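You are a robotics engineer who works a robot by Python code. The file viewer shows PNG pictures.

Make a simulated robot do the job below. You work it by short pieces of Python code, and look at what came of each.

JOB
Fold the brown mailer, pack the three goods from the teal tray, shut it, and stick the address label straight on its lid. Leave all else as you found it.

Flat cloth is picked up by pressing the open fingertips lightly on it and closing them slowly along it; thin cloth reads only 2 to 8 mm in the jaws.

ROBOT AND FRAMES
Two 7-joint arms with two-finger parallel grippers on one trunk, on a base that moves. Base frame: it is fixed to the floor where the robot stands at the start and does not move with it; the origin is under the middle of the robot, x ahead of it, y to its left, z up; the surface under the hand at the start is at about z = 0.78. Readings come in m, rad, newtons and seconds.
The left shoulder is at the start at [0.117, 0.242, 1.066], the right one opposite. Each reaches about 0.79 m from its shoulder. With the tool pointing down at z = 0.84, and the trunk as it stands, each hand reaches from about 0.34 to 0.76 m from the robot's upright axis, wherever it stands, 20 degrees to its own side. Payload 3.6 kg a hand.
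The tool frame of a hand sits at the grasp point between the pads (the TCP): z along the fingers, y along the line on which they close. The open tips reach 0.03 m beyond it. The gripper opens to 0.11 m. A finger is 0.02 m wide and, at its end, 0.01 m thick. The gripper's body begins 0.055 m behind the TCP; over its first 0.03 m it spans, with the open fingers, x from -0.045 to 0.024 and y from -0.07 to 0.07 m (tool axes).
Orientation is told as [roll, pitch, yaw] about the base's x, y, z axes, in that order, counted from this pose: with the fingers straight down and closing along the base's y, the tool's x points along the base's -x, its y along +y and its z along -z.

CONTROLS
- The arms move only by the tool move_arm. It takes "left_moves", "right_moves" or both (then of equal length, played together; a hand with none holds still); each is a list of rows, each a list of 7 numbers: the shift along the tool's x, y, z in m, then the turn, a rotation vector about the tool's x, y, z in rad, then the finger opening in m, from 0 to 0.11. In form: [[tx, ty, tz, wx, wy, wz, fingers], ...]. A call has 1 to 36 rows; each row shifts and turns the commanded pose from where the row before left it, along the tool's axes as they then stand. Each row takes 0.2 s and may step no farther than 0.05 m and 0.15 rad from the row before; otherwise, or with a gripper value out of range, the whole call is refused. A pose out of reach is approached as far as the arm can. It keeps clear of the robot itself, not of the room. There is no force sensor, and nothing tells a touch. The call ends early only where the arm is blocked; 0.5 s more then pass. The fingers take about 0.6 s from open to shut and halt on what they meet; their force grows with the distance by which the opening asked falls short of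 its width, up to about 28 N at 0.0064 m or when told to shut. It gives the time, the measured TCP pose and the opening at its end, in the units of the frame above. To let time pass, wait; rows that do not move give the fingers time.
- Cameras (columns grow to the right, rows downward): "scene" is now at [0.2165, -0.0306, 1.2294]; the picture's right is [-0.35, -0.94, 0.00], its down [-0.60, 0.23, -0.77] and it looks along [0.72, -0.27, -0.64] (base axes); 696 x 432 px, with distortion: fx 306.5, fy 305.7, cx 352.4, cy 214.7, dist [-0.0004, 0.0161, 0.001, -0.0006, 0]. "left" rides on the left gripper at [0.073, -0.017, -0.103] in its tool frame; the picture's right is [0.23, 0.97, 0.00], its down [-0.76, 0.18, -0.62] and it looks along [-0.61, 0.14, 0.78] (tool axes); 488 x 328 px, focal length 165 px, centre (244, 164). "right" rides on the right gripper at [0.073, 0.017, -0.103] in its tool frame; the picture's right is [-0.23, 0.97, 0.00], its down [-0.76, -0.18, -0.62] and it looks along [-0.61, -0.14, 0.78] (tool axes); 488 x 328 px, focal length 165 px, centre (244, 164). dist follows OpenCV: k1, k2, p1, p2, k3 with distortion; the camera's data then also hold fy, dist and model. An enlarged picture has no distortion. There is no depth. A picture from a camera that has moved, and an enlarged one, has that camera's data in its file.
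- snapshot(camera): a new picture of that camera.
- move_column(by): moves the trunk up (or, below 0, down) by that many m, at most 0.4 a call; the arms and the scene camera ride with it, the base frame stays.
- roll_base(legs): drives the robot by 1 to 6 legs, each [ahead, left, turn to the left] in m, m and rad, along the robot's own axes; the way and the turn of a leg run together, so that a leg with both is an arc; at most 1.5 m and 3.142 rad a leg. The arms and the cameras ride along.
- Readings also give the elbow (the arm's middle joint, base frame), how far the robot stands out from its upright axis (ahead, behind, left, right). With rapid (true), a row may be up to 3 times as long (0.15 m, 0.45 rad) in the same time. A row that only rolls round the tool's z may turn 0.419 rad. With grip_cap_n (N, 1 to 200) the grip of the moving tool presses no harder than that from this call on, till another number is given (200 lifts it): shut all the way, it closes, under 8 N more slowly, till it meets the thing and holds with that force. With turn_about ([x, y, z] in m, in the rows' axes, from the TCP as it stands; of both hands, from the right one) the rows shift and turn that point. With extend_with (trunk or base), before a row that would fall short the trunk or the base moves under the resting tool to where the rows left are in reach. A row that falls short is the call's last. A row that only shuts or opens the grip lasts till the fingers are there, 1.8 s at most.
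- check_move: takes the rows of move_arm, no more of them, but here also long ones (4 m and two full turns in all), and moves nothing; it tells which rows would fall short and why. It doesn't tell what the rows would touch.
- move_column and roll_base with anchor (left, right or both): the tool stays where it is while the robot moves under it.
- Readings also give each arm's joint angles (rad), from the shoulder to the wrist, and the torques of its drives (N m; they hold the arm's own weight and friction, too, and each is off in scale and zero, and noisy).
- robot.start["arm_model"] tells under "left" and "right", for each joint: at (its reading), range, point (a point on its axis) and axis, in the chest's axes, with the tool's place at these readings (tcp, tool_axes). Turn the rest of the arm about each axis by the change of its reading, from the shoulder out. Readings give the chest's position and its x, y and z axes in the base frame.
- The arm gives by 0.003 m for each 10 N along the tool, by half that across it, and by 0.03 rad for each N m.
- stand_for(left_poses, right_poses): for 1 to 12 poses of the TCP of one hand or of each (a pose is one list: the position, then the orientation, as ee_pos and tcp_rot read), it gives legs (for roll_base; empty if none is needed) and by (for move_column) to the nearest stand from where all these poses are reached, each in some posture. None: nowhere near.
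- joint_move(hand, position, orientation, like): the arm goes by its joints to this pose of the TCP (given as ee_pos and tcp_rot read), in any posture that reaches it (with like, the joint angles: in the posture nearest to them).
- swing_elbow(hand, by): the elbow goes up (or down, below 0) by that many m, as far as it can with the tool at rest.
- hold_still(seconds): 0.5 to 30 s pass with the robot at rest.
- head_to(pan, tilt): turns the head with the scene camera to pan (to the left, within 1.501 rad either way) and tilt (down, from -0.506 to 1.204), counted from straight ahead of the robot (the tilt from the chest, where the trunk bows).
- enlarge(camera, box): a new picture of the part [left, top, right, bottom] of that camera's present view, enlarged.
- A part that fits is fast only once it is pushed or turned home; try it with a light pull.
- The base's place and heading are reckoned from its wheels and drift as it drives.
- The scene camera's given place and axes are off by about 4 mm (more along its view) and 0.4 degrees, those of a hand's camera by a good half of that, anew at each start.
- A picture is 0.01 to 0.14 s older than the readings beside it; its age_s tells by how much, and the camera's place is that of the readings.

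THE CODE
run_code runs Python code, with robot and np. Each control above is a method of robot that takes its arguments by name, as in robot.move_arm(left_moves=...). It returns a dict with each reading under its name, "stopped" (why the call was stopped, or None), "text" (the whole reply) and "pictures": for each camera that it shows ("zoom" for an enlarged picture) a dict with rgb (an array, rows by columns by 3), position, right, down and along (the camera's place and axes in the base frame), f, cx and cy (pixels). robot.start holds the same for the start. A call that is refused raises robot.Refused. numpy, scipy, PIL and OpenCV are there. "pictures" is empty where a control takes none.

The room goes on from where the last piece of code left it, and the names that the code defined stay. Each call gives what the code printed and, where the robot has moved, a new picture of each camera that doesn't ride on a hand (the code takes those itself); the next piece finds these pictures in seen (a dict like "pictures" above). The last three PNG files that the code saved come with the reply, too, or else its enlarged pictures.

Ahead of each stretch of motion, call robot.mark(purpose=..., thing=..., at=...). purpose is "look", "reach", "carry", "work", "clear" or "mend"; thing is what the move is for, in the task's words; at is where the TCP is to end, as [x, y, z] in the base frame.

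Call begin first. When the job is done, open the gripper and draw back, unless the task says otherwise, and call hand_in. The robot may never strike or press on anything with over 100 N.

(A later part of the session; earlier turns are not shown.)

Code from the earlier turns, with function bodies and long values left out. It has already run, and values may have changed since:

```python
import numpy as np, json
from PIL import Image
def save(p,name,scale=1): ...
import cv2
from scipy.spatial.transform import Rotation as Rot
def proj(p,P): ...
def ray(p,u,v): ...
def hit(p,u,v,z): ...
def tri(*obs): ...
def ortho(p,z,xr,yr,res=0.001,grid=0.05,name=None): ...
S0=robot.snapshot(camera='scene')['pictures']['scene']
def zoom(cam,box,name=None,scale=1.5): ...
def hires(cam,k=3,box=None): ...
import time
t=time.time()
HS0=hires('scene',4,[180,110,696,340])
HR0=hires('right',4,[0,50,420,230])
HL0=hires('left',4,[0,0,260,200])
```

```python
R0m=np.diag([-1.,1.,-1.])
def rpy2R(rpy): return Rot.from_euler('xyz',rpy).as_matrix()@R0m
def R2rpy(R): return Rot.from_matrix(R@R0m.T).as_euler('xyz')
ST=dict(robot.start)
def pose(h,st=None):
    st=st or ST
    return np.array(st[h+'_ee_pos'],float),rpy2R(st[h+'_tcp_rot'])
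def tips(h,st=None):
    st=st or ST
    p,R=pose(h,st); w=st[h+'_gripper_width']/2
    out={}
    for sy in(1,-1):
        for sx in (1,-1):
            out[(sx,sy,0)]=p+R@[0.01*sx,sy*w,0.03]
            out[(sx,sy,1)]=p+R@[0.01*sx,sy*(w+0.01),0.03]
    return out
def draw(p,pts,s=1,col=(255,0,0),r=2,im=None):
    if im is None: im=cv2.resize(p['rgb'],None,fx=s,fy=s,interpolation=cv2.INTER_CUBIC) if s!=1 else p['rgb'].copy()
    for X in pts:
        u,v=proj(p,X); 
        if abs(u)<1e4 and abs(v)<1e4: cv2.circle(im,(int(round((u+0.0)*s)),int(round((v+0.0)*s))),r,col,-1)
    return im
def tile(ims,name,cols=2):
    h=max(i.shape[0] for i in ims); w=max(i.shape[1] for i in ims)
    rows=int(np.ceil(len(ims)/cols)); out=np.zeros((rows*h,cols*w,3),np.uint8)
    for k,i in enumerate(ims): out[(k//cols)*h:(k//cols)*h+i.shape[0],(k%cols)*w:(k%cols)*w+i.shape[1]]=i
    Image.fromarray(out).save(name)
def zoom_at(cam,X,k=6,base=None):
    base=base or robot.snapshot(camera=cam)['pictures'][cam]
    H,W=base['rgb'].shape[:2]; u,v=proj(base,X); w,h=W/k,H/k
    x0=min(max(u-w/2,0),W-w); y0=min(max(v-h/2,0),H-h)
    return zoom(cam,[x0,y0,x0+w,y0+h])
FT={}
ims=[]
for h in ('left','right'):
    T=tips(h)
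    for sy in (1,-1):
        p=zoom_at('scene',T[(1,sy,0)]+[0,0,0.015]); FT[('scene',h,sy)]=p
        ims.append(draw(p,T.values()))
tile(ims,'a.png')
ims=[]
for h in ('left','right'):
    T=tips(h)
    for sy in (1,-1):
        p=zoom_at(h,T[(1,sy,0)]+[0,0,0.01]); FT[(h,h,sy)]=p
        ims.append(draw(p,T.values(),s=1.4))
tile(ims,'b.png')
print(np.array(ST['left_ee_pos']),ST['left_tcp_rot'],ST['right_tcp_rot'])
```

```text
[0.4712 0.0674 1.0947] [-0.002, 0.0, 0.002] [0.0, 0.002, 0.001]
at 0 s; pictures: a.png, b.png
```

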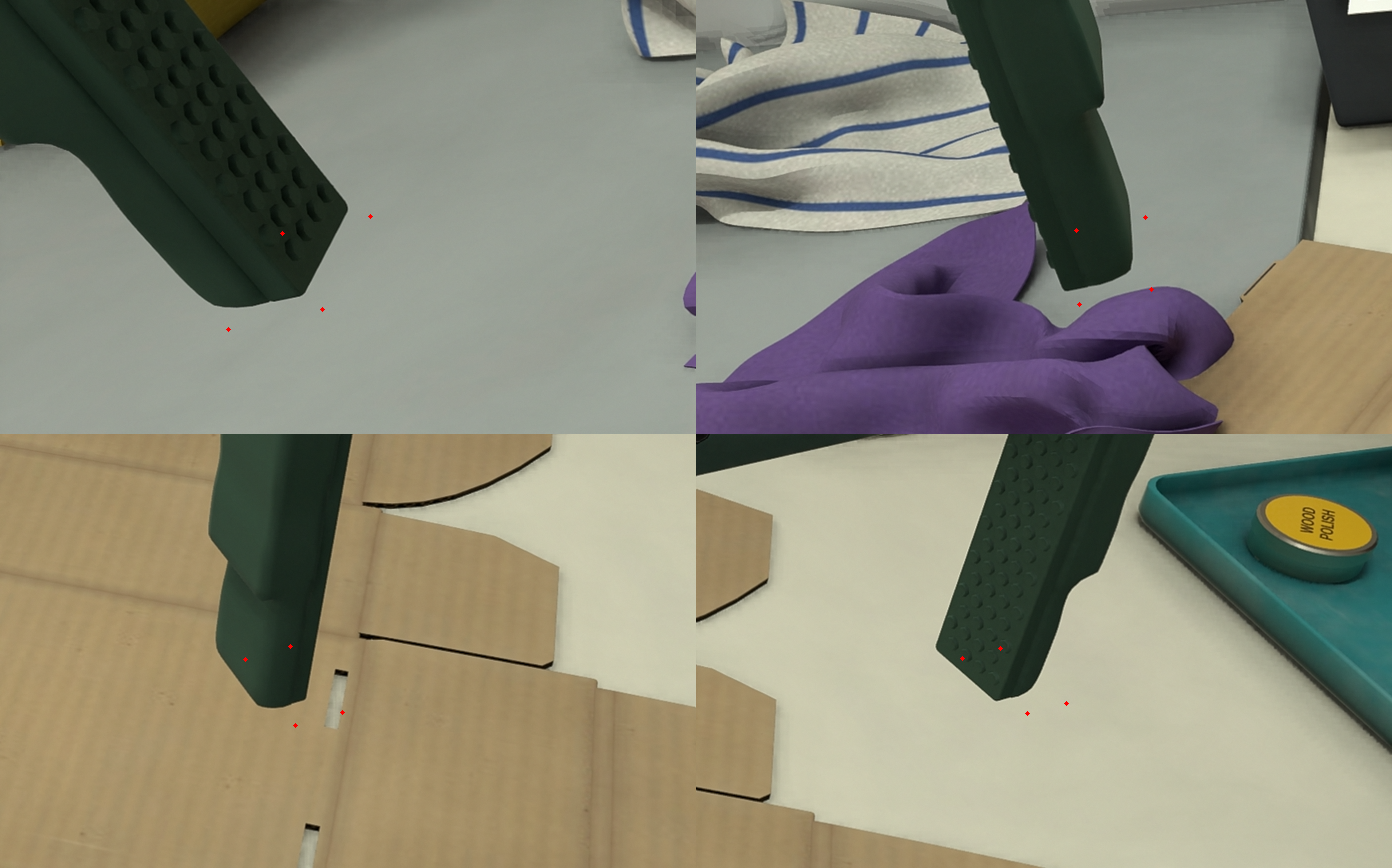

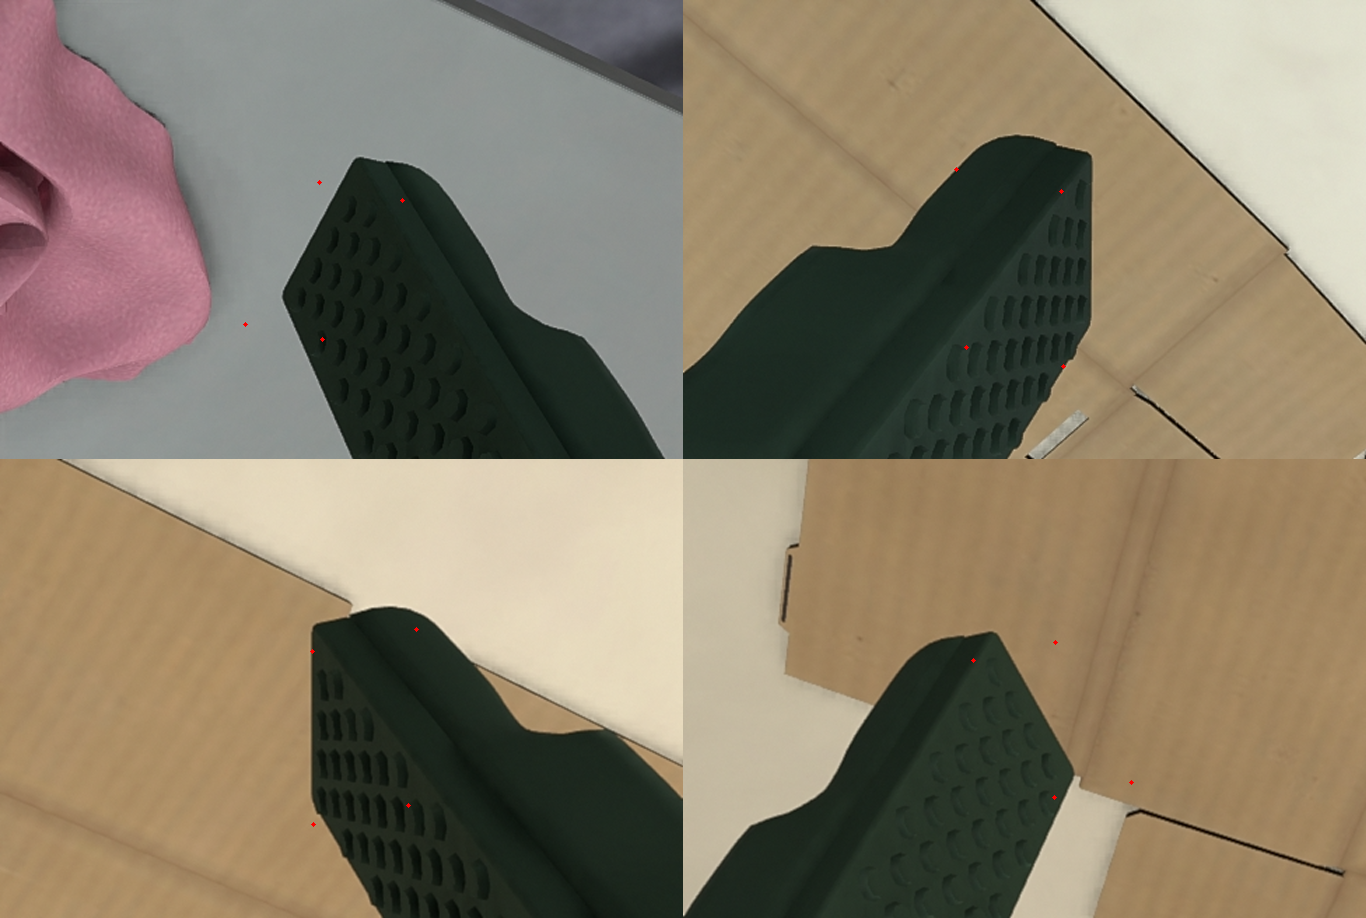

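```python
from scipy.optimize import least_squares
def light(p): return {k:v for k,v in p.items() if k!='rgb'}
def camR(p): 
    M=np.stack([p['right'],p['down'],p['along']],1).astype(float)
    U,_,Vt=np.linalg.svd(M); return U@Vt
CAL={c:np.zeros(6) for c in('scene','left','right')}
def corr(p,cam,cal=None):
    c=(cal or CAL)[cam]; R=camR(p); q=dict(p)
    q['position']=np.array(p['position'])+R@c[:3]; R2=R@Rot.from_rotvec(c[3:]).as_matrix()
    q['right'],q['down'],q['along']=R2[:,0],R2[:,1],R2[:,2]
    return q
OBS=[]  # (cam, pic, u, v, id, sigma_px)
FOBS=[] # (cam,pic,u,v,tcp p,R,w,sx,sy,sigma)
def addf(cam,p,u,v,h,sx,sy,st=None,sig=2.5):
    st=st or ST
    P,R=pose(h,st); FOBS.append((cam,light(p),u,v,P,R,st[h+'_gripper_width']/2,sx,sy,sig))
addf('scene',FT[('scene','left',1)],305,295,'left',1,1);addf('scene',FT[('scene','left',1)],348,208,'left',-1,1)
addf('scene',FT[('scene','left',-1)],368,290,'left',1,-1)
addf('scene',FT[('scene','right',1)],306,266,'right',1,1)
addf('scene',FT[('scene','right',-1)],300,266,'right',1,-1);addf('scene',FT[('scene','right',-1)],240,213,'right',-1,-1)
for h,sy,sx,u,v in [('left',1,1,357,156),('left',1,-1,282,296),('left',-1,1,408,153),('left',-1,-1,408,323),('right',1,1,313,166),('right',1,-1,312,341),('right',-1,1,312,172),('right',-1,-1,392,313)]:
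    addf(h,FT[(h,h,sy)],u/1.4,v/1.4,h,sx,sy,sig=2)
F={'a':dict(S=(1007,884),R=(1025,902)),'b':dict(S=(869,1064),R=(885,1085)),'c':dict(S=(901,790),L=(891,810)),'d':dict(S=(749,989),R=(764,1008),L=(740,1005)),
'e':dict(S=(943,691),R=(960,708),L=(933,713)),'f':dict(S=(1067,511),L=(1054,537)),'g':dict(S=(131,652),R=(141,668),L=(130,670)),'h':dict(S=(205,745),R=(215,761),L=(203,762)),
'i':dict(S=(558,1010),R=(571,1029),L=(551,1026)),'Bj':dict(S=(639,906),R=(652,923),L=(631,923)),'Bk':dict(S=(791,703),R=(806,719),L=(782,723)),'Bl':dict(S=(283,636),L=(281,654)),
'Bm':dict(S=(766,730),R=(780,747),L=(757,751)),'Bn':dict(S=(687,834),R=(701,852),L=(680,853)),'Bo':dict(S=(343,574),R=(354,590),L=(341,594)),'p':dict(S=(862,588),R=(877,602),L=(852,610)),
'q':dict(S=(668,1056),R=(681,1076)),'r':dict(S=(173,555),L=(171,572)),'s':dict(S=(1016,578),R=(1034,594),L=(1005,601)),'n1':dict(S=(396,890),R=(407,906),L=(391,906)),'n2':dict(S=(367,867),L=(363,883))}
PC={'S':('scene',HS0),'R':('right',HR0),'L':('left',HL0)}
for k,d in F.items():
    for c,(col,row) in d.items():
        X=[1.06-row*0.0006,0.12-col*0.0006,0.783]; u,v=proj(PC[c][1],X)
        OBS.append((PC[c][0],light(PC[c][1]),u,v,k,1.3))
PTS={}
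def BA(verbose=True,planes=(('B',0.0005),)):
    global CAL,FG,PTS
    ids=sorted({o[4] for o in OBS}); X0=[]
    for i in ids:
        X0.append(tri(*[(corr(o[1],o[0]),o[2],o[3]) for o in OBS if o[4]==i])[0])
    cams=['scene','left','right']
    x0=np.concatenate([CAL[c] for c in cams]+[np.zeros(3),np.ravel(X0)])
    sg={'scene':np.array([.003,.003,.005,.006,.006,.006]),'left':np.array([.002,.002,.003,.004,.004,.004])}; sg['right']=sg['left']
    def res(x):
        cal={c:x[6*k:6*k+6] for k,c in enumerate(cams)}; g=x[18:21]; X=dict(zip(ids,x[21:].reshape(-1,3))); r=[]
        cache={}
        def C(p,c):
            k=(tuple(np.ravel(p['position'])),tuple(np.ravel(p['along'])),c)
            if k not in cache: cache[k]=corr(p,c,cal)
            q=dict(p); q.update({a:cache[k][a] for a in('position','right','down','along')}); return q
        for c,p,u,v,i,s in OBS: r+=list((proj(C(p,c),X[i])-[u,v])/s)
        for c,p,u,v,P,R,w,sx,sy,s in FOBS: r+=list((proj(C(p,c),P+R@[sx*(0.01+g[0]),sy*(w+g[1]),0.03+g[2]])-[u,v])/s)
        for c in cams: r+=list(cal[c]/sg[c])
        r+=list(g/0.001)
        for pre,s in planes:
            z=np.array([X[i][2] for i in ids if i.startswith(pre)])
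            if len(z): r+=list((z-z.mean())/s)
        return np.array(r)
    sol=least_squares(res,x0,x_scale=0.001,loss='soft_l1',f_scale=2)
    x=sol.x; CAL={c:x[6*k:6*k+6] for k,c in enumerate(cams)}; FG=x[18:21]; PTS=dict(zip(ids,x[21:].reshape(-1,3)))
    cov=np.linalg.inv(sol.jac.T@sol.jac); sd=np.sqrt(np.diag(cov))
    if verbose:
        print('rms',np.sqrt(np.mean(sol.fun**2)),'max',np.abs(sol.fun).max())
        for k,c in enumerate(cams): print(c,np.round(CAL[c]*1000,1),np.round(sd[6*k:6*k+6]*1000,1))
        print('finger',np.round(FG*1000,1))
        for k,i in enumerate(ids): print(i,np.round(PTS[i],4),np.round(sd[21+3*k:24+3*k]*1000,1))
    return sol
sol=BA()
```

```text
rms 0.4257814415604156 max 2.206016561870972
scene [ 3.7  0.6 -3.7 -4.6  3.1  0.1] [0.9 1.1 0.7 2.6 2.  1.2]
left [-3.2  4.  -0.3  2.1 -2.  -3.5] [0.3 0.7 0.9 2.5 1.7 1.2]
right [ 2.7  0.4  6.6 -3.   3.7  1.3] [0.5 0.7 0.9 2.8 2.8 1.5]
finger [-0.4  0.9  0.2]
Bj [ 0.5116 -0.2681  0.7801] [1.  1.  2.1]
Bk [ 0.6336 -0.3599  0.7801] [1.6 1.5 2.1]
Bl [ 0.6743 -0.0536  0.7802] [1.8 0.7 2.1]
Bm [ 0.6168 -0.3446  0.7802] [1.5 1.4 2.1]
Bn [ 0.5543 -0.2973  0.7803] [1.2 1.2 2.1]
Bo [ 0.7112 -0.0898  0.7803] [1.9 0.8 2.1]
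a [ 0.5239 -0.4901  0.7806] [3.2 5.  5.5]
b [ 0.4147 -0.4056  0.7824] [1.  2.  2.9]
c [ 0.5808 -0.4264  0.7804] [1.9 2.7 2.9]
d [ 0.4617 -0.3354  0.779 ] [1.  1.3 2.2]
e [ 0.6396 -0.4512  0.781 ] [2.2 2.7 2.9]
f [ 0.7477 -0.5258  0.7805] [3.6 4.2 3.7]
g [0.6646 0.0381 0.7803] [2.  0.7 2.5]
h [ 0.6089 -0.0063  0.7801] [1.6 0.6 2.3]
i [ 0.4489 -0.2196  0.7793] [0.8 0.7 1.9]
n1 [ 0.5219 -0.1215  0.7794] [1.1 0.6 1.9]
n2 [ 0.5355 -0.104   0.7799] [1.5 0.8 2.7]
p [ 0.7028 -0.4025  0.7802] [2.6 2.4 3. ]
q [ 0.4202 -0.2851  0.7815] [0.9 1.  2.3]
r [0.7262 0.013  0.7774] [4.5 0.8 4.7]
s [ 0.7084 -0.496   0.7802] [3.  3.4 3.3]
at 0 s; pictures: none, as the robot has not moved
```

```python
HS0f=hires('scene',3,[0,90,696,400])
ortho(corr(HS0f,'scene'),0.777,(0.28,1.18),(-1.0,0.3),res=0.001,name='a.png')
GS=zoom('scene',[520,145,670,250]); GR=zoom('right',[0,120,130,220])
save(GS,'b.png',1.6); save(GR,'c.png',2.3)
print(GS['rgb'].shape,GR['rgb'].shape)
```

```text
(434, 696, 3) (328, 488, 3)
at 0 s; pictures: a.png, b.png, c.png
```

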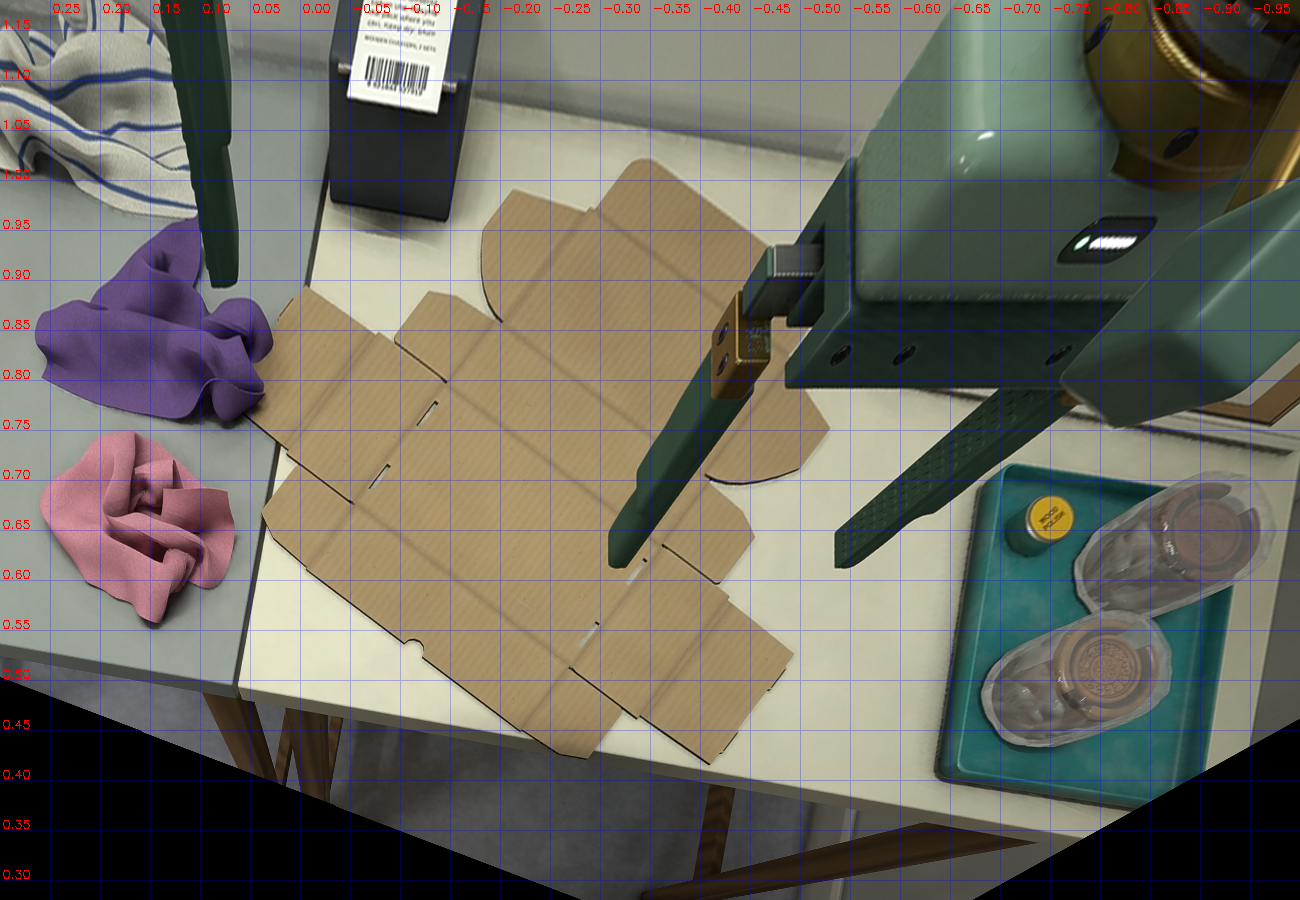

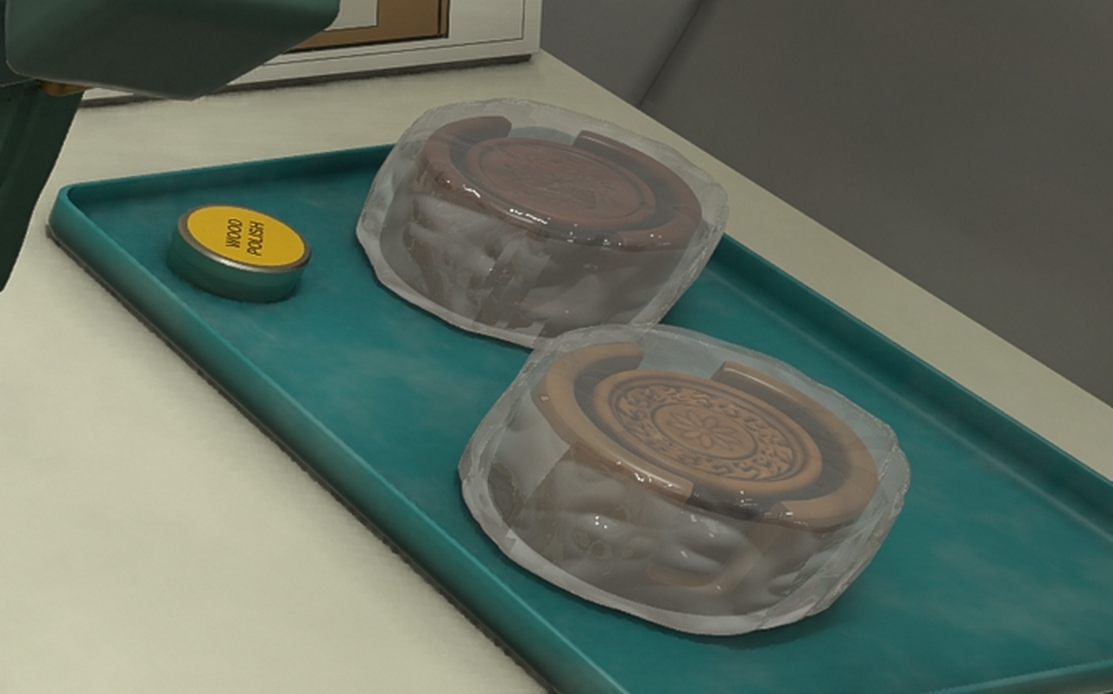

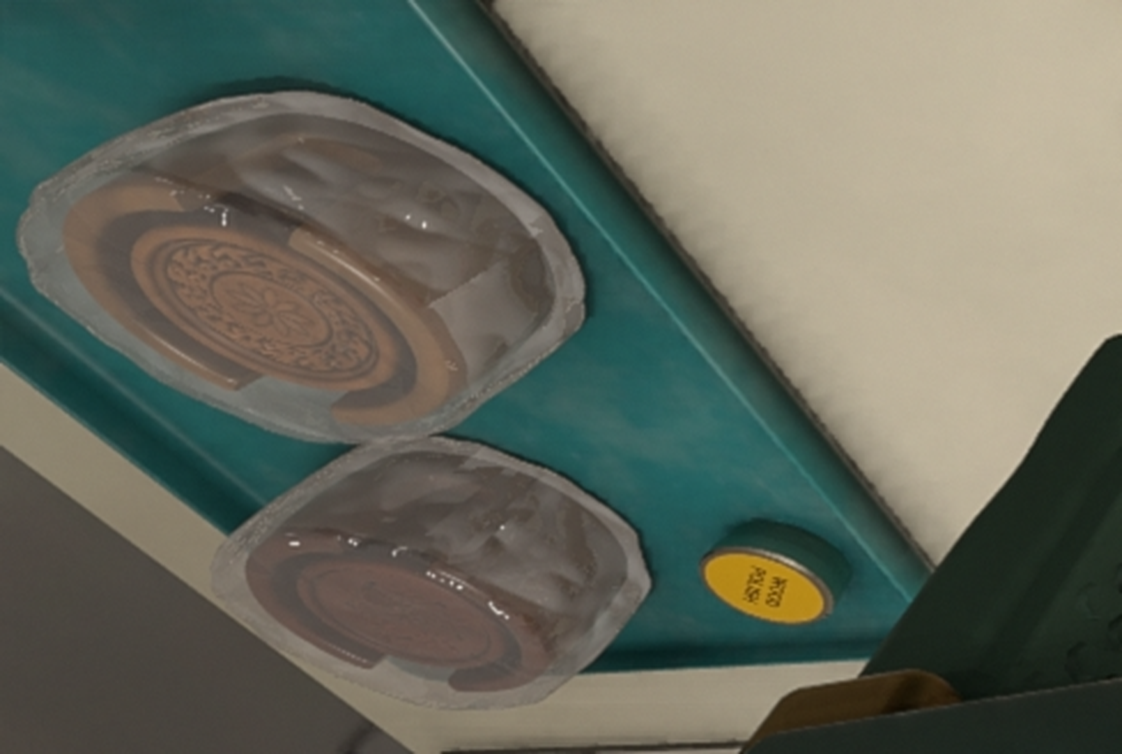

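```python
HS0c=corr(HS0,'scene')
def op(col,row,z=0.780):
    u,v=proj(HS0,[1.06-row*0.0006,0.12-col*0.0006,0.783]); return hit(HS0c,u,v,z)
FL,FR,BR,BL=op(283,637),op(639,907),op(791,704),op(436,435)
C0=(FL+FR+BR+BL)/4; ey=(FL+BL-FR-BR); ex=(BL+BR-FL-FR)
yaw0=np.arctan2(-ey[0],ey[1]); print(C0,np.degrees(yaw0),np.degrees(np.arctan2(ex[1],ex[0])),np.linalg.norm(ey)/2,np.linalg.norm(ex)/2)
def Rz(a): return Rot.from_rotvec([0,0,a]).as_matrix()
def Ry(a): return Rot.from_rotvec([0,a,0]).as_matrix()
def Rx(a): return Rot.from_rotvec([a,0,0]).as_matrix()
for n,(c,r) in dict(fwTL=(205,745),fwTR=(558,1010),earFL1=(152,696),earFL2=(131,652),earFL3=(188,576),earFR1=(620,1048),earFR2=(668,1056),earFR3=(724,981),
  outRF=(749,989),inRF0=(754,986),inRF=(869,1064),inRB=(1007,884),inRB0=(898,796),outRB=(901,790),tab1=(891,1047),tab2=(914,1016),tab3=(969,944),tab4=(993,910),
  earBR0=(881,768),earBR1=(943,691),earBR2=(924,650),earBR3=(866,601),dustR0=(862,588),dustR1=(1016,578),dustR2=(1067,511),
  dustL0=(527,335),dustLm=(494,270),dustL1=(495,183),dustL2=(544,116),dustL3=(665,152),lidTL=(672,146),tuck0=(679,149),tuck1=(737,74),tuck2=(783,69),tuck3=(965,207),
  earBL1=(350,360),earBL2=(406,285),earBL3=(450,292),slotRB=(766,730),slotRB2=(731,768),slotRF=(687,834),slotRF2=(652,873),inLB=(204,276),outLB=(323,353),strip=(763,993)).items():
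    print(n,np.round((Rz(-yaw0)@(op(c,r)-C0))[:2]*1000,1),end='; ')
Sc=corr(S0,'scene')
print('\nbaseboard',hit(Sc,578,294,0),hit(Sc,690,410,0))
AM=robot.start['arm_model']
def fk(h,q,full=False):
    m=AM[h]; R=np.eye(3); t=np.zeros(3); pts=[];axs=[]
    for i in range(7):
        a=np.array(m['axis'][i]); a=a/np.linalg.norm(a); p=np.array(m['point'][i])
        pts.append(R@p+t); axs.append(R@a)
        Ri=Rot.from_rotvec(a*(q[i]-m['at'][i])).as_matrix()
        t=t+R@(p-Ri@p); R=R@Ri
    P=R@np.array(m['tcp'])+t; T=R@np.array(m['tool_axes']).T
    return (P,T,np.array(pts),np.array(axs)) if full else (P,T)
for h in AM:
    P,T,pts,axs=fk(h,AM[h]['at'],True)
    Rc=np.array(ST['chest axes']).T; pc=np.array(ST['chest position'])
    print(h,Rc@P+pc,np.round(Rc@T,3)); print(np.round(pts@Rc.T+pc,3)); print(np.linalg.norm(pts[3]-pts[1]),np.linalg.norm(pts[5]-pts[3]),np.linalg.norm(P-pts[5]))
```

```text
[ 0.65307    -0.20697166  0.78      ] -37.125536447358016 -37.18697808824794 0.2690478019812488 0.15240870319870203
fwTL [-156.3  133.5]; fwTR [-155.3 -133.1]; earFL1 [-152.   176.8]; earFL2 [-138.5  202.8]; earFL3 [-81.3 202.7]; earFR1 [-151.  -176.9]; earFR2 [-137.4 -203. ]; earFR3 [ -80.9 -202.7]; outRF [ -75.7 -217.7]; inRF0 [ -72.4 -219.1]; inRF [ -68.  -303.1]; inRB [  68.6 -304.1]; inRB0 [  71.1 -219.4]; outRB [  75.1 -218.6]; tab1 [ -51.9 -307.5]; tab2 [ -28.6 -307.3]; tab3 [  26.  -307.6]; tab4 [  51.  -306.8]; earBR0 [  78.4 -201. ]; earBR1 [ 137.7 -202.9]; earBR2 [ 150.4 -178.8]; earBR3 [ 152.8 -133.1]; dustR0 [ 157.6 -126.4]; dustR1 [ 218.2 -197. ]; dustR2 [ 268.7 -197.2]; dustL0 [156.8 126.4]; dustLm [175.9 165.7]; dustL1 [217.7 196.6]; dustL2 [267.3 197.1]; dustL3 [294. 126.]; lidTL [299.4 124.8]; tuck0 [300.5 120.4]; tuck1 [357.1 119.5]; tuck2 [376.1  99.2];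 tuck3 [376.4 -38. ]; earBL1 [ 80.8 202.6]; earBL2 [136.8 202.6]; earBL3 [149.4 179. ]; slotRB [  54.8 -131.7]; slotRB2 [  23.8 -128.6]; slotRF [ -23.8 -131.4]; slotRF2 [ -55.2 -128.7]; inLB [ 68. 303.]; outLB [ 74.3 218.1]; strip [ -72.5 -226. ]; 
baseboard [ 0.64390665 -1.34632332  0.        ] [ 0.1687488  -1.27749105  0.        ]
left [0.47117004 0.06798756 1.09542483] [[-1.    -0.001  0.   ]
 [-0.001  1.    -0.   ]
 [-0.    -0.    -1.   ]]
[[0.118 0.174 1.066]
 [0.118 0.242 1.066]
 [0.187 0.277 1.119]
 [0.358 0.331 1.246]
 [0.409 0.253 1.27 ]
 [0.471 0.068 1.285]
 [0.471 0.068 1.23 ]]
0.31333715068596635 0.2894400628800374 0.19003939065362213
right [ 0.43584736 -0.24430413  1.01900584] [[-1.  0. -0.]
 [ 0.  1.  0.]
 [ 0.  0. -1.]]
[[ 0.118 -0.174  1.066]
 [ 0.118 -0.242  1.066]
 [ 0.165 -0.32   1.085]
 [ 0.297 -0.488  1.139]
 [ 0.357 -0.419  1.168]
 [ 0.436 -0.244  1.209]
 [ 0.436 -0.244  1.154]]
0.31336893592058546 0.28944645446092443 0.19001226276217018
at 0 s; pictures: none, as the robot has not moved
```

```python
def unit(v): v=np.array(v,float); return v/np.linalg.norm(v)
def tool(z,y=None,x=None):
    z=unit(z)
    if y is not None:
        y=np.array(y,float); y=unit(y-z*(y@z)); x=np.cross(y,z)
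    else:
        x=np.array(x,float); x=unit(x-z*(x@z)); y=np.cross(z,x)
    return np.stack([x,y,z],1)
def chest(st=None):
    st=st or ST
    return np.array(st['chest position']),np.array(st['chest axes']).T
def ik(h,P,R,q0,ch=None,it=80,pull=0.0):
    pc,Rc=ch or chest(); Pt=Rc.T@(P-pc); Rt=Rc.T@R
    lo,hi=np.array(AM[h]['range']).T; q=np.array(q0,float)
    for k in range(it):
        p,T,pts,axs=fk(h,q,True)
        e=np.concatenate([Pt-p,0.3*Rot.from_matrix(Rt@T.T).as_rotvec()])
        if np.linalg.norm(e)<3e-4: break
        J=np.vstack([np.cross(axs,p-pts).T,0.3*axs.T])
        mid=(lo+hi)/2; s=(q-mid)/((hi-lo)/2); w=1/(1+30*s**8)
        W=np.diag(w); dq=W@J.T@np.linalg.solve(J@W@J.T+1e-4*np.eye(6),e)
        m=np.abs(dq).max(); 
        if m>0.3: dq*=0.3/m
        q=np.clip(q+dq,lo+0.02,hi-0.02)
    return q,np.linalg.norm(e)
# table frame
TO=np.array([0.493,0.061,0]); TY=np.radians(-10.0)
def T2W(a,b,z=0): return TO+Rz(TY)@[a,b,z]
def W2T(P): return (Rz(-TY)@(np.array(P)-TO))
half=[(-156,0),(-156,133),(-152,177),(-138,203),(-81,203),(-78,135),(-75.5,135),(-75.5,218),(-72,219),(-68,304),(-53,307.5),(53,307.5),(68,304),(72,219),(75.5,218),(75.5,135),(78,135),(80,203),(137,203),(150,179),(153,133),(157,126),(176,166),(218,197),(268,197),(294,126),(300,125),(300,120),(357,120),(376,99),(376,0)]
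OUT=np.array(half+[(x,-y) for x,y in half[::-1]])/1000
c0=W2T(C0)[:2]; y0=yaw0-TY; c1=np.array([0.125,-0.33]); print(c0,np.degrees(y0))
def slide_pose(s):
    sa=s**1.3; sb=1-(1-s)**1.5; sy=s**1.1
    return np.array([c0[0]+(c1[0]-c0[0])*sa,c0[1]+(c1[1]-c0[1])*sb]),y0*(1-sy)
im=ortho(corr(HS0f,'scene'),0.777,(0.28,1.18),(-1.0,0.3),res=0.001,grid=0)
for s,col in zip([0,0.25,0.5,0.75,1],[(255,0,0),(255,128,0),(0,160,0),(0,200,255),(0,0,255)]):
    c,y=slide_pose(s); pts=np.array([T2W(*(c+(Rz(y)@[x,yy,0])[:2])) for x,yy in OUT])
    cv2.polylines(im,[np.int32(np.stack([(0.3-pts[:,1])*1000,(1.18-pts[:,0])*1000],1))],True,col,1)
Image.fromarray(im).save('a.png')
def sf(h,xc,lst):
    out=[]
    for n,X,R in lst:
        P=np.array([xc,0,0.777])+X
        r=robot.stand_for(**{h+'_poses':[list(P)+list(R2rpy(R))]})
        out.append((n,r.get('legs'),r.get('by')))
    return out
def tcp(tip,R): return np.array(tip)-0.03*R[:,2]
d=np.radians
Rv=tool([0,0,-1],y=[0,1,0])
cases=[('dust vert',tcp([0.225,0.142,0],Rv),Rv),
 ('dust pitch15',tcp([0.225,0.142,0],Ry(-d(15))@Rv),Ry(-d(15))@Rv),
 ('dust 45',tcp([0.235,0.16,0.04],Rx(-d(45))@Rv),Rx(-d(45))@Rv),
 ('lid up',tcp([0.076,0.16,0.16],Ry(-d(90))@Rx(-d(90))@Rv),Ry(-d(90))@Rx(-d(90))@Rv),
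 ('lid 115',tcp([0.01,0.16,0.145],Ry(-d(115))@Rx(-d(90))@Rv),Ry(-d(115))@Rx(-d(90))@Rv),
 ('front',tcp([-0.155,0.09,-0.01],tool([0.5,-0.5,-0.7],x=[-1,0,0])),tool([0.5,-0.5,-0.7],x=[-1,0,0])),
 ('front vert',tcp([-0.165,0.09,-0.01],Rv),Rv),
 ('side',tcp([0,0.25,0],Rv),Rv)]
print(robot.stand_for(left_poses=[[0.6,0.1,0.85,0,0,0]]))
for xc in (0.46,0.50): print(xc,sf('left',xc,cases))
```

```text
[ 0.20417097 -0.23610471] -27.12553644735802
{'stopped': None, 'text': 'legs: []\nby: -0.1', 'legs': [], 'by': -0.1, 'pictures': {}}
code11:61: UserWarning: Gimbal lock detected. Setting third angle to zero since it is not possible to uniquely determine all angles.
  for xc in (0.46,0.50): print(xc,sf('left',xc,cases))
0.46 [('dust vert', [[0.075, 0.0, 0.0]], -0.1), ('dust pitch15', [], -0.1), ('dust 45', [[0.075, 0.0, 0.0]], -0.1), ('lid up', [], 0.0), ('lid 115', [], 0.0), ('front', [], 0.1), ('front vert', [], 0.1), ('side', [], 0.0)]
0.5 [('dust vert', [[0.15, 0.0, 0.0]], 0.0), ('dust pitch15', [[0.075, -0.075, 0.0]], 0.0), ('dust 45', [[0.15, 0.0, 0.0]], 0.0), ('lid up', [], -0.1), ('lid 115', [], 0.0), ('front', [], 0.1), ('front vert', [], 0.0), ('side', [], 0.0)]
at 0 s; pictures: scene, a.png
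```

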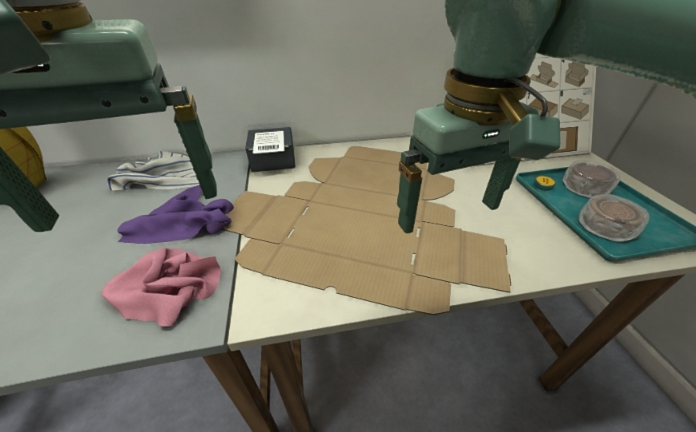

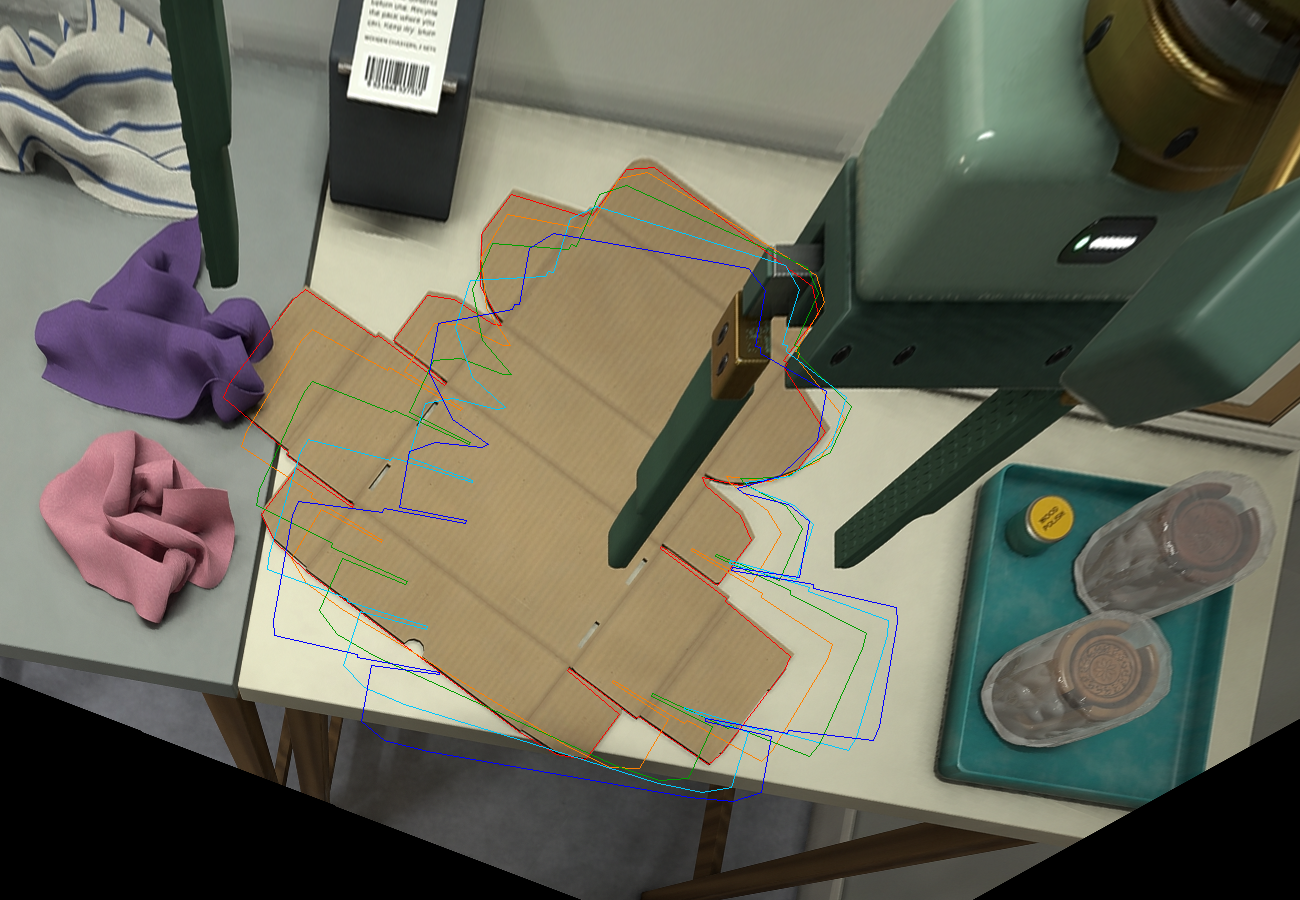

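```python
def upd(r):
    global ST
    ST={**ST,**{k:v for k,v in r.items() if k not in('pictures',)}}
    return r
robot.mark(purpose='look',thing='brown mailer',at=list(ST['right_ee_pos']))
r=upd(robot.head_to(pan=0.0,tilt=0.92))
print(r['text'])
```

```text
time_s: 1.2
left_ee_pos: [0.4709, 0.0676, 1.0952]
left_tcp_rot: [-0.002, 0.002, 0.002]
left_gripper_width: 0.1099
left_joint angles: [2.503, 0.382, -1.702, 1.646, 2.861, -2.026, 1.925]
left_joint torques: [13.31, 0.55, 5.99, -3.98, 0.0, 0.02, 0.01]
left_elbow: [0.3576, 0.3306, 1.2458]
right_ee_pos: [0.4363, -0.2456, 1.018]
right_tcp_rot: [0.0, 0.004, 0.001]
right_gripper_width: 0.1099
right_joint angles: [2.224, 0.998, -1.52, 2.101, -1.993, 2.227, -2.787]
right_joint torques: [11.14, -1.6, 6.53, -1.38, -0.08, -0.02, 0.01]
right_elbow: [0.2938, -0.487, 1.1402]
trunk travel left (down, up): [-0.184, 0.579]
robot x, y, heading: [-0.001, 0.001, -0.002]
stands out: [0.526, 0.27, 0.395, 0.552]
chest position: [0.0992, 0.0001, 1.0709]
chest axes: [[0.9626, 0.0, -0.271], [0.0, 1.0, 0.0001], [0.271, -0.0001, 0.9626]]
head pan, tilt: [-0.002, 0.918]
at 1 s; pictures: scene
```

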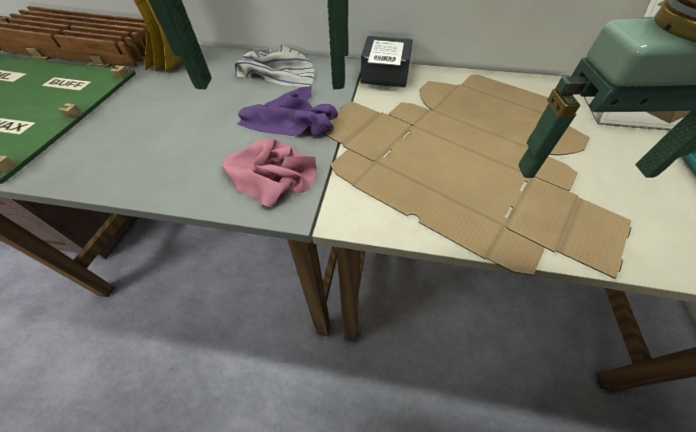

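```python
S1=robot.snapshot(camera='scene')['pictures']['scene']; S1c=corr(S1,'scene')
print(W2T(hit(S1c,350,340,0)),W2T(hit(S1c,600,388,0)))
tgt=T2W(-0.325,-0.33); cur=np.array(ST['robot x, y, heading']); dth=TY-cur[2]
dl=Rz(-cur[2]-dth/2)@(tgt-[cur[0],cur[1],0])/np.sinc(dth/2/np.pi)
print(tgt,dl,dth)
pe=tgt+Rz(TY)@np.array(ST['right_ee_pos'])
robot.mark(purpose='reach',thing='brown mailer',at=[float(x) for x in pe])
r=upd(robot.roll_base(legs=[[float(dl[0]),float(dl[1]),float(dth)]]))
print(r['text'])
```

```text
[ 0.04782053 -0.05274043  0.        ] [ 0.04399152 -0.92980429  0.        ]
[ 0.11563358 -0.2075509   0.        ] [ 0.13473074 -0.19770267  0.        ] -0.17253292519943295
time_s: 4.1
left_ee_pos: [0.5926, -0.2226, 1.0943]
left_tcp_rot: [0.0, 0.001, -0.172]
left_gripper_width: 0.1099
left_joint angles: [2.501, 0.382, -1.702, 1.646, 2.861, -2.026, 1.925]
left_joint torques: [13.19, 0.99, 5.98, -3.88, -0.01, 0.02, 0.04]
left_elbow: [0.5253, 0.0566, 1.2442]
right_ee_pos: [0.5046, -0.524, 1.0178]
right_tcp_rot: [-0.001, 0.001, -0.172]
right_gripper_width: 0.1099
right_joint angles: [2.224, 0.998, -1.52, 2.101, -1.993, 2.227, -2.787]
right_joint torques: [11.45, -1.6, 6.6, -1.49, -0.02, -0.03, 0.01]
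right_elbow: [0.325, -0.7402, 1.1384]
trunk travel left (down, up): [-0.184, 0.579]
robot x, y, heading: [0.1162, -0.2096, -0.168]
stands out: [0.526, 0.311, 0.394, 0.553]
chest position: [0.2133, -0.2259, 1.071]
chest axes: [[0.9484, -0.1646, -0.271], [0.1711, 0.9852, 0.0004], [0.2669, -0.0467, 0.9626]]
head pan, tilt: [-0.002, 0.918]
at 4 s; pictures: scene
```

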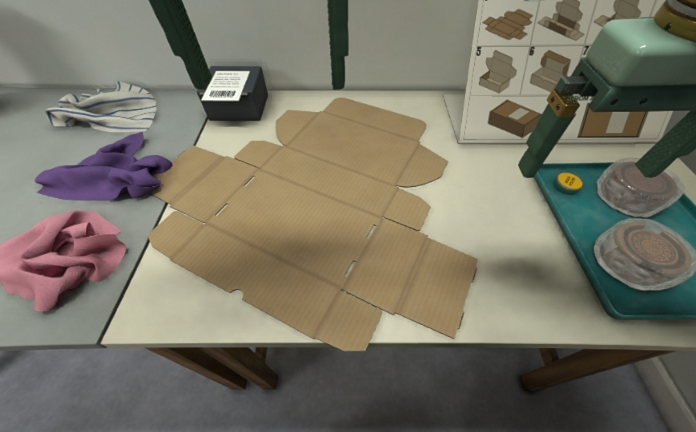

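```python
p=zoom('scene',[465,0,680,150],'a.png',2)
HS2=hires('scene',4,[130,80,500,360]); HL2=hires('left',4,[60,40,440,200]); HR2=hires('right',4,[60,40,488,220])
def orthoF(p,org,yaw,z,xr,yr,res=0.0005,grid=0.05,name=None,lines=None):
    """top view in a frame with origin org and heading yaw"""
    xs=np.arange(xr[1],xr[0],-res); ys=np.arange(yr[1],yr[0],-res)
    X,Y=np.meshgrid(xs,ys,indexing='ij'); W=np.stack([X,Y,np.zeros_like(X)],-1)@Rz(yaw).T+[org[0],org[1],z]
    uv=proj(p,W).astype(np.float32); im=cv2.remap(p['rgb'],uv[...,0],uv[...,1],cv2.INTER_CUBIC); im2=im.copy()
    if grid:
        for x in np.arange(np.ceil(xr[0]/grid)*grid,xr[1],grid):
            r=int(round((xr[1]-x)/res)); cv2.line(im2,(0,r),(im.shape[1],r),(0,0,255),1)
            for I in(im,im2): cv2.putText(I,'%.2f'%x,(2,r-2),0,0.4,(255,0,0),1)
        for y in np.arange(np.ceil(yr[0]/grid)*grid,yr[1],grid):
            c=int(round((yr[1]-y)/res)); cv2.line(im2,(c,0),(c,im.shape[0]),(0,0,255),1)
            for I in(im,im2): cv2.putText(I,'%.2f'%y,(c+2,12),0,0.4,(255,0,0),1)
    for L in (lines or []):
        L=np.array(L); cv2.polylines(im2,[np.int32(np.round(np.stack([(yr[1]-L[:,1])/res,(xr[1]-L[:,0])/res],1)))],False,(255,0,0),1)
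    im=cv2.addWeighted(im,0.6,im2,0.4,0)
    if name: Image.fromarray(im).save(name)
    return im
OUTc=np.vstack([OUT,OUT[:1]])
orthoF(corr(HS2,'scene'),C0,yaw0,0.780,(-0.18,0.40),(-0.33,0.33),name='b.png',lines=[OUTc])
orthoF(corr(HL2,'left'),C0,yaw0,0.780,(-0.18,0.40),(-0.33,0.33),name='c.png',lines=[OUTc]);
```

```text
at 4 s; pictures: a.png, b.png, c.png
```

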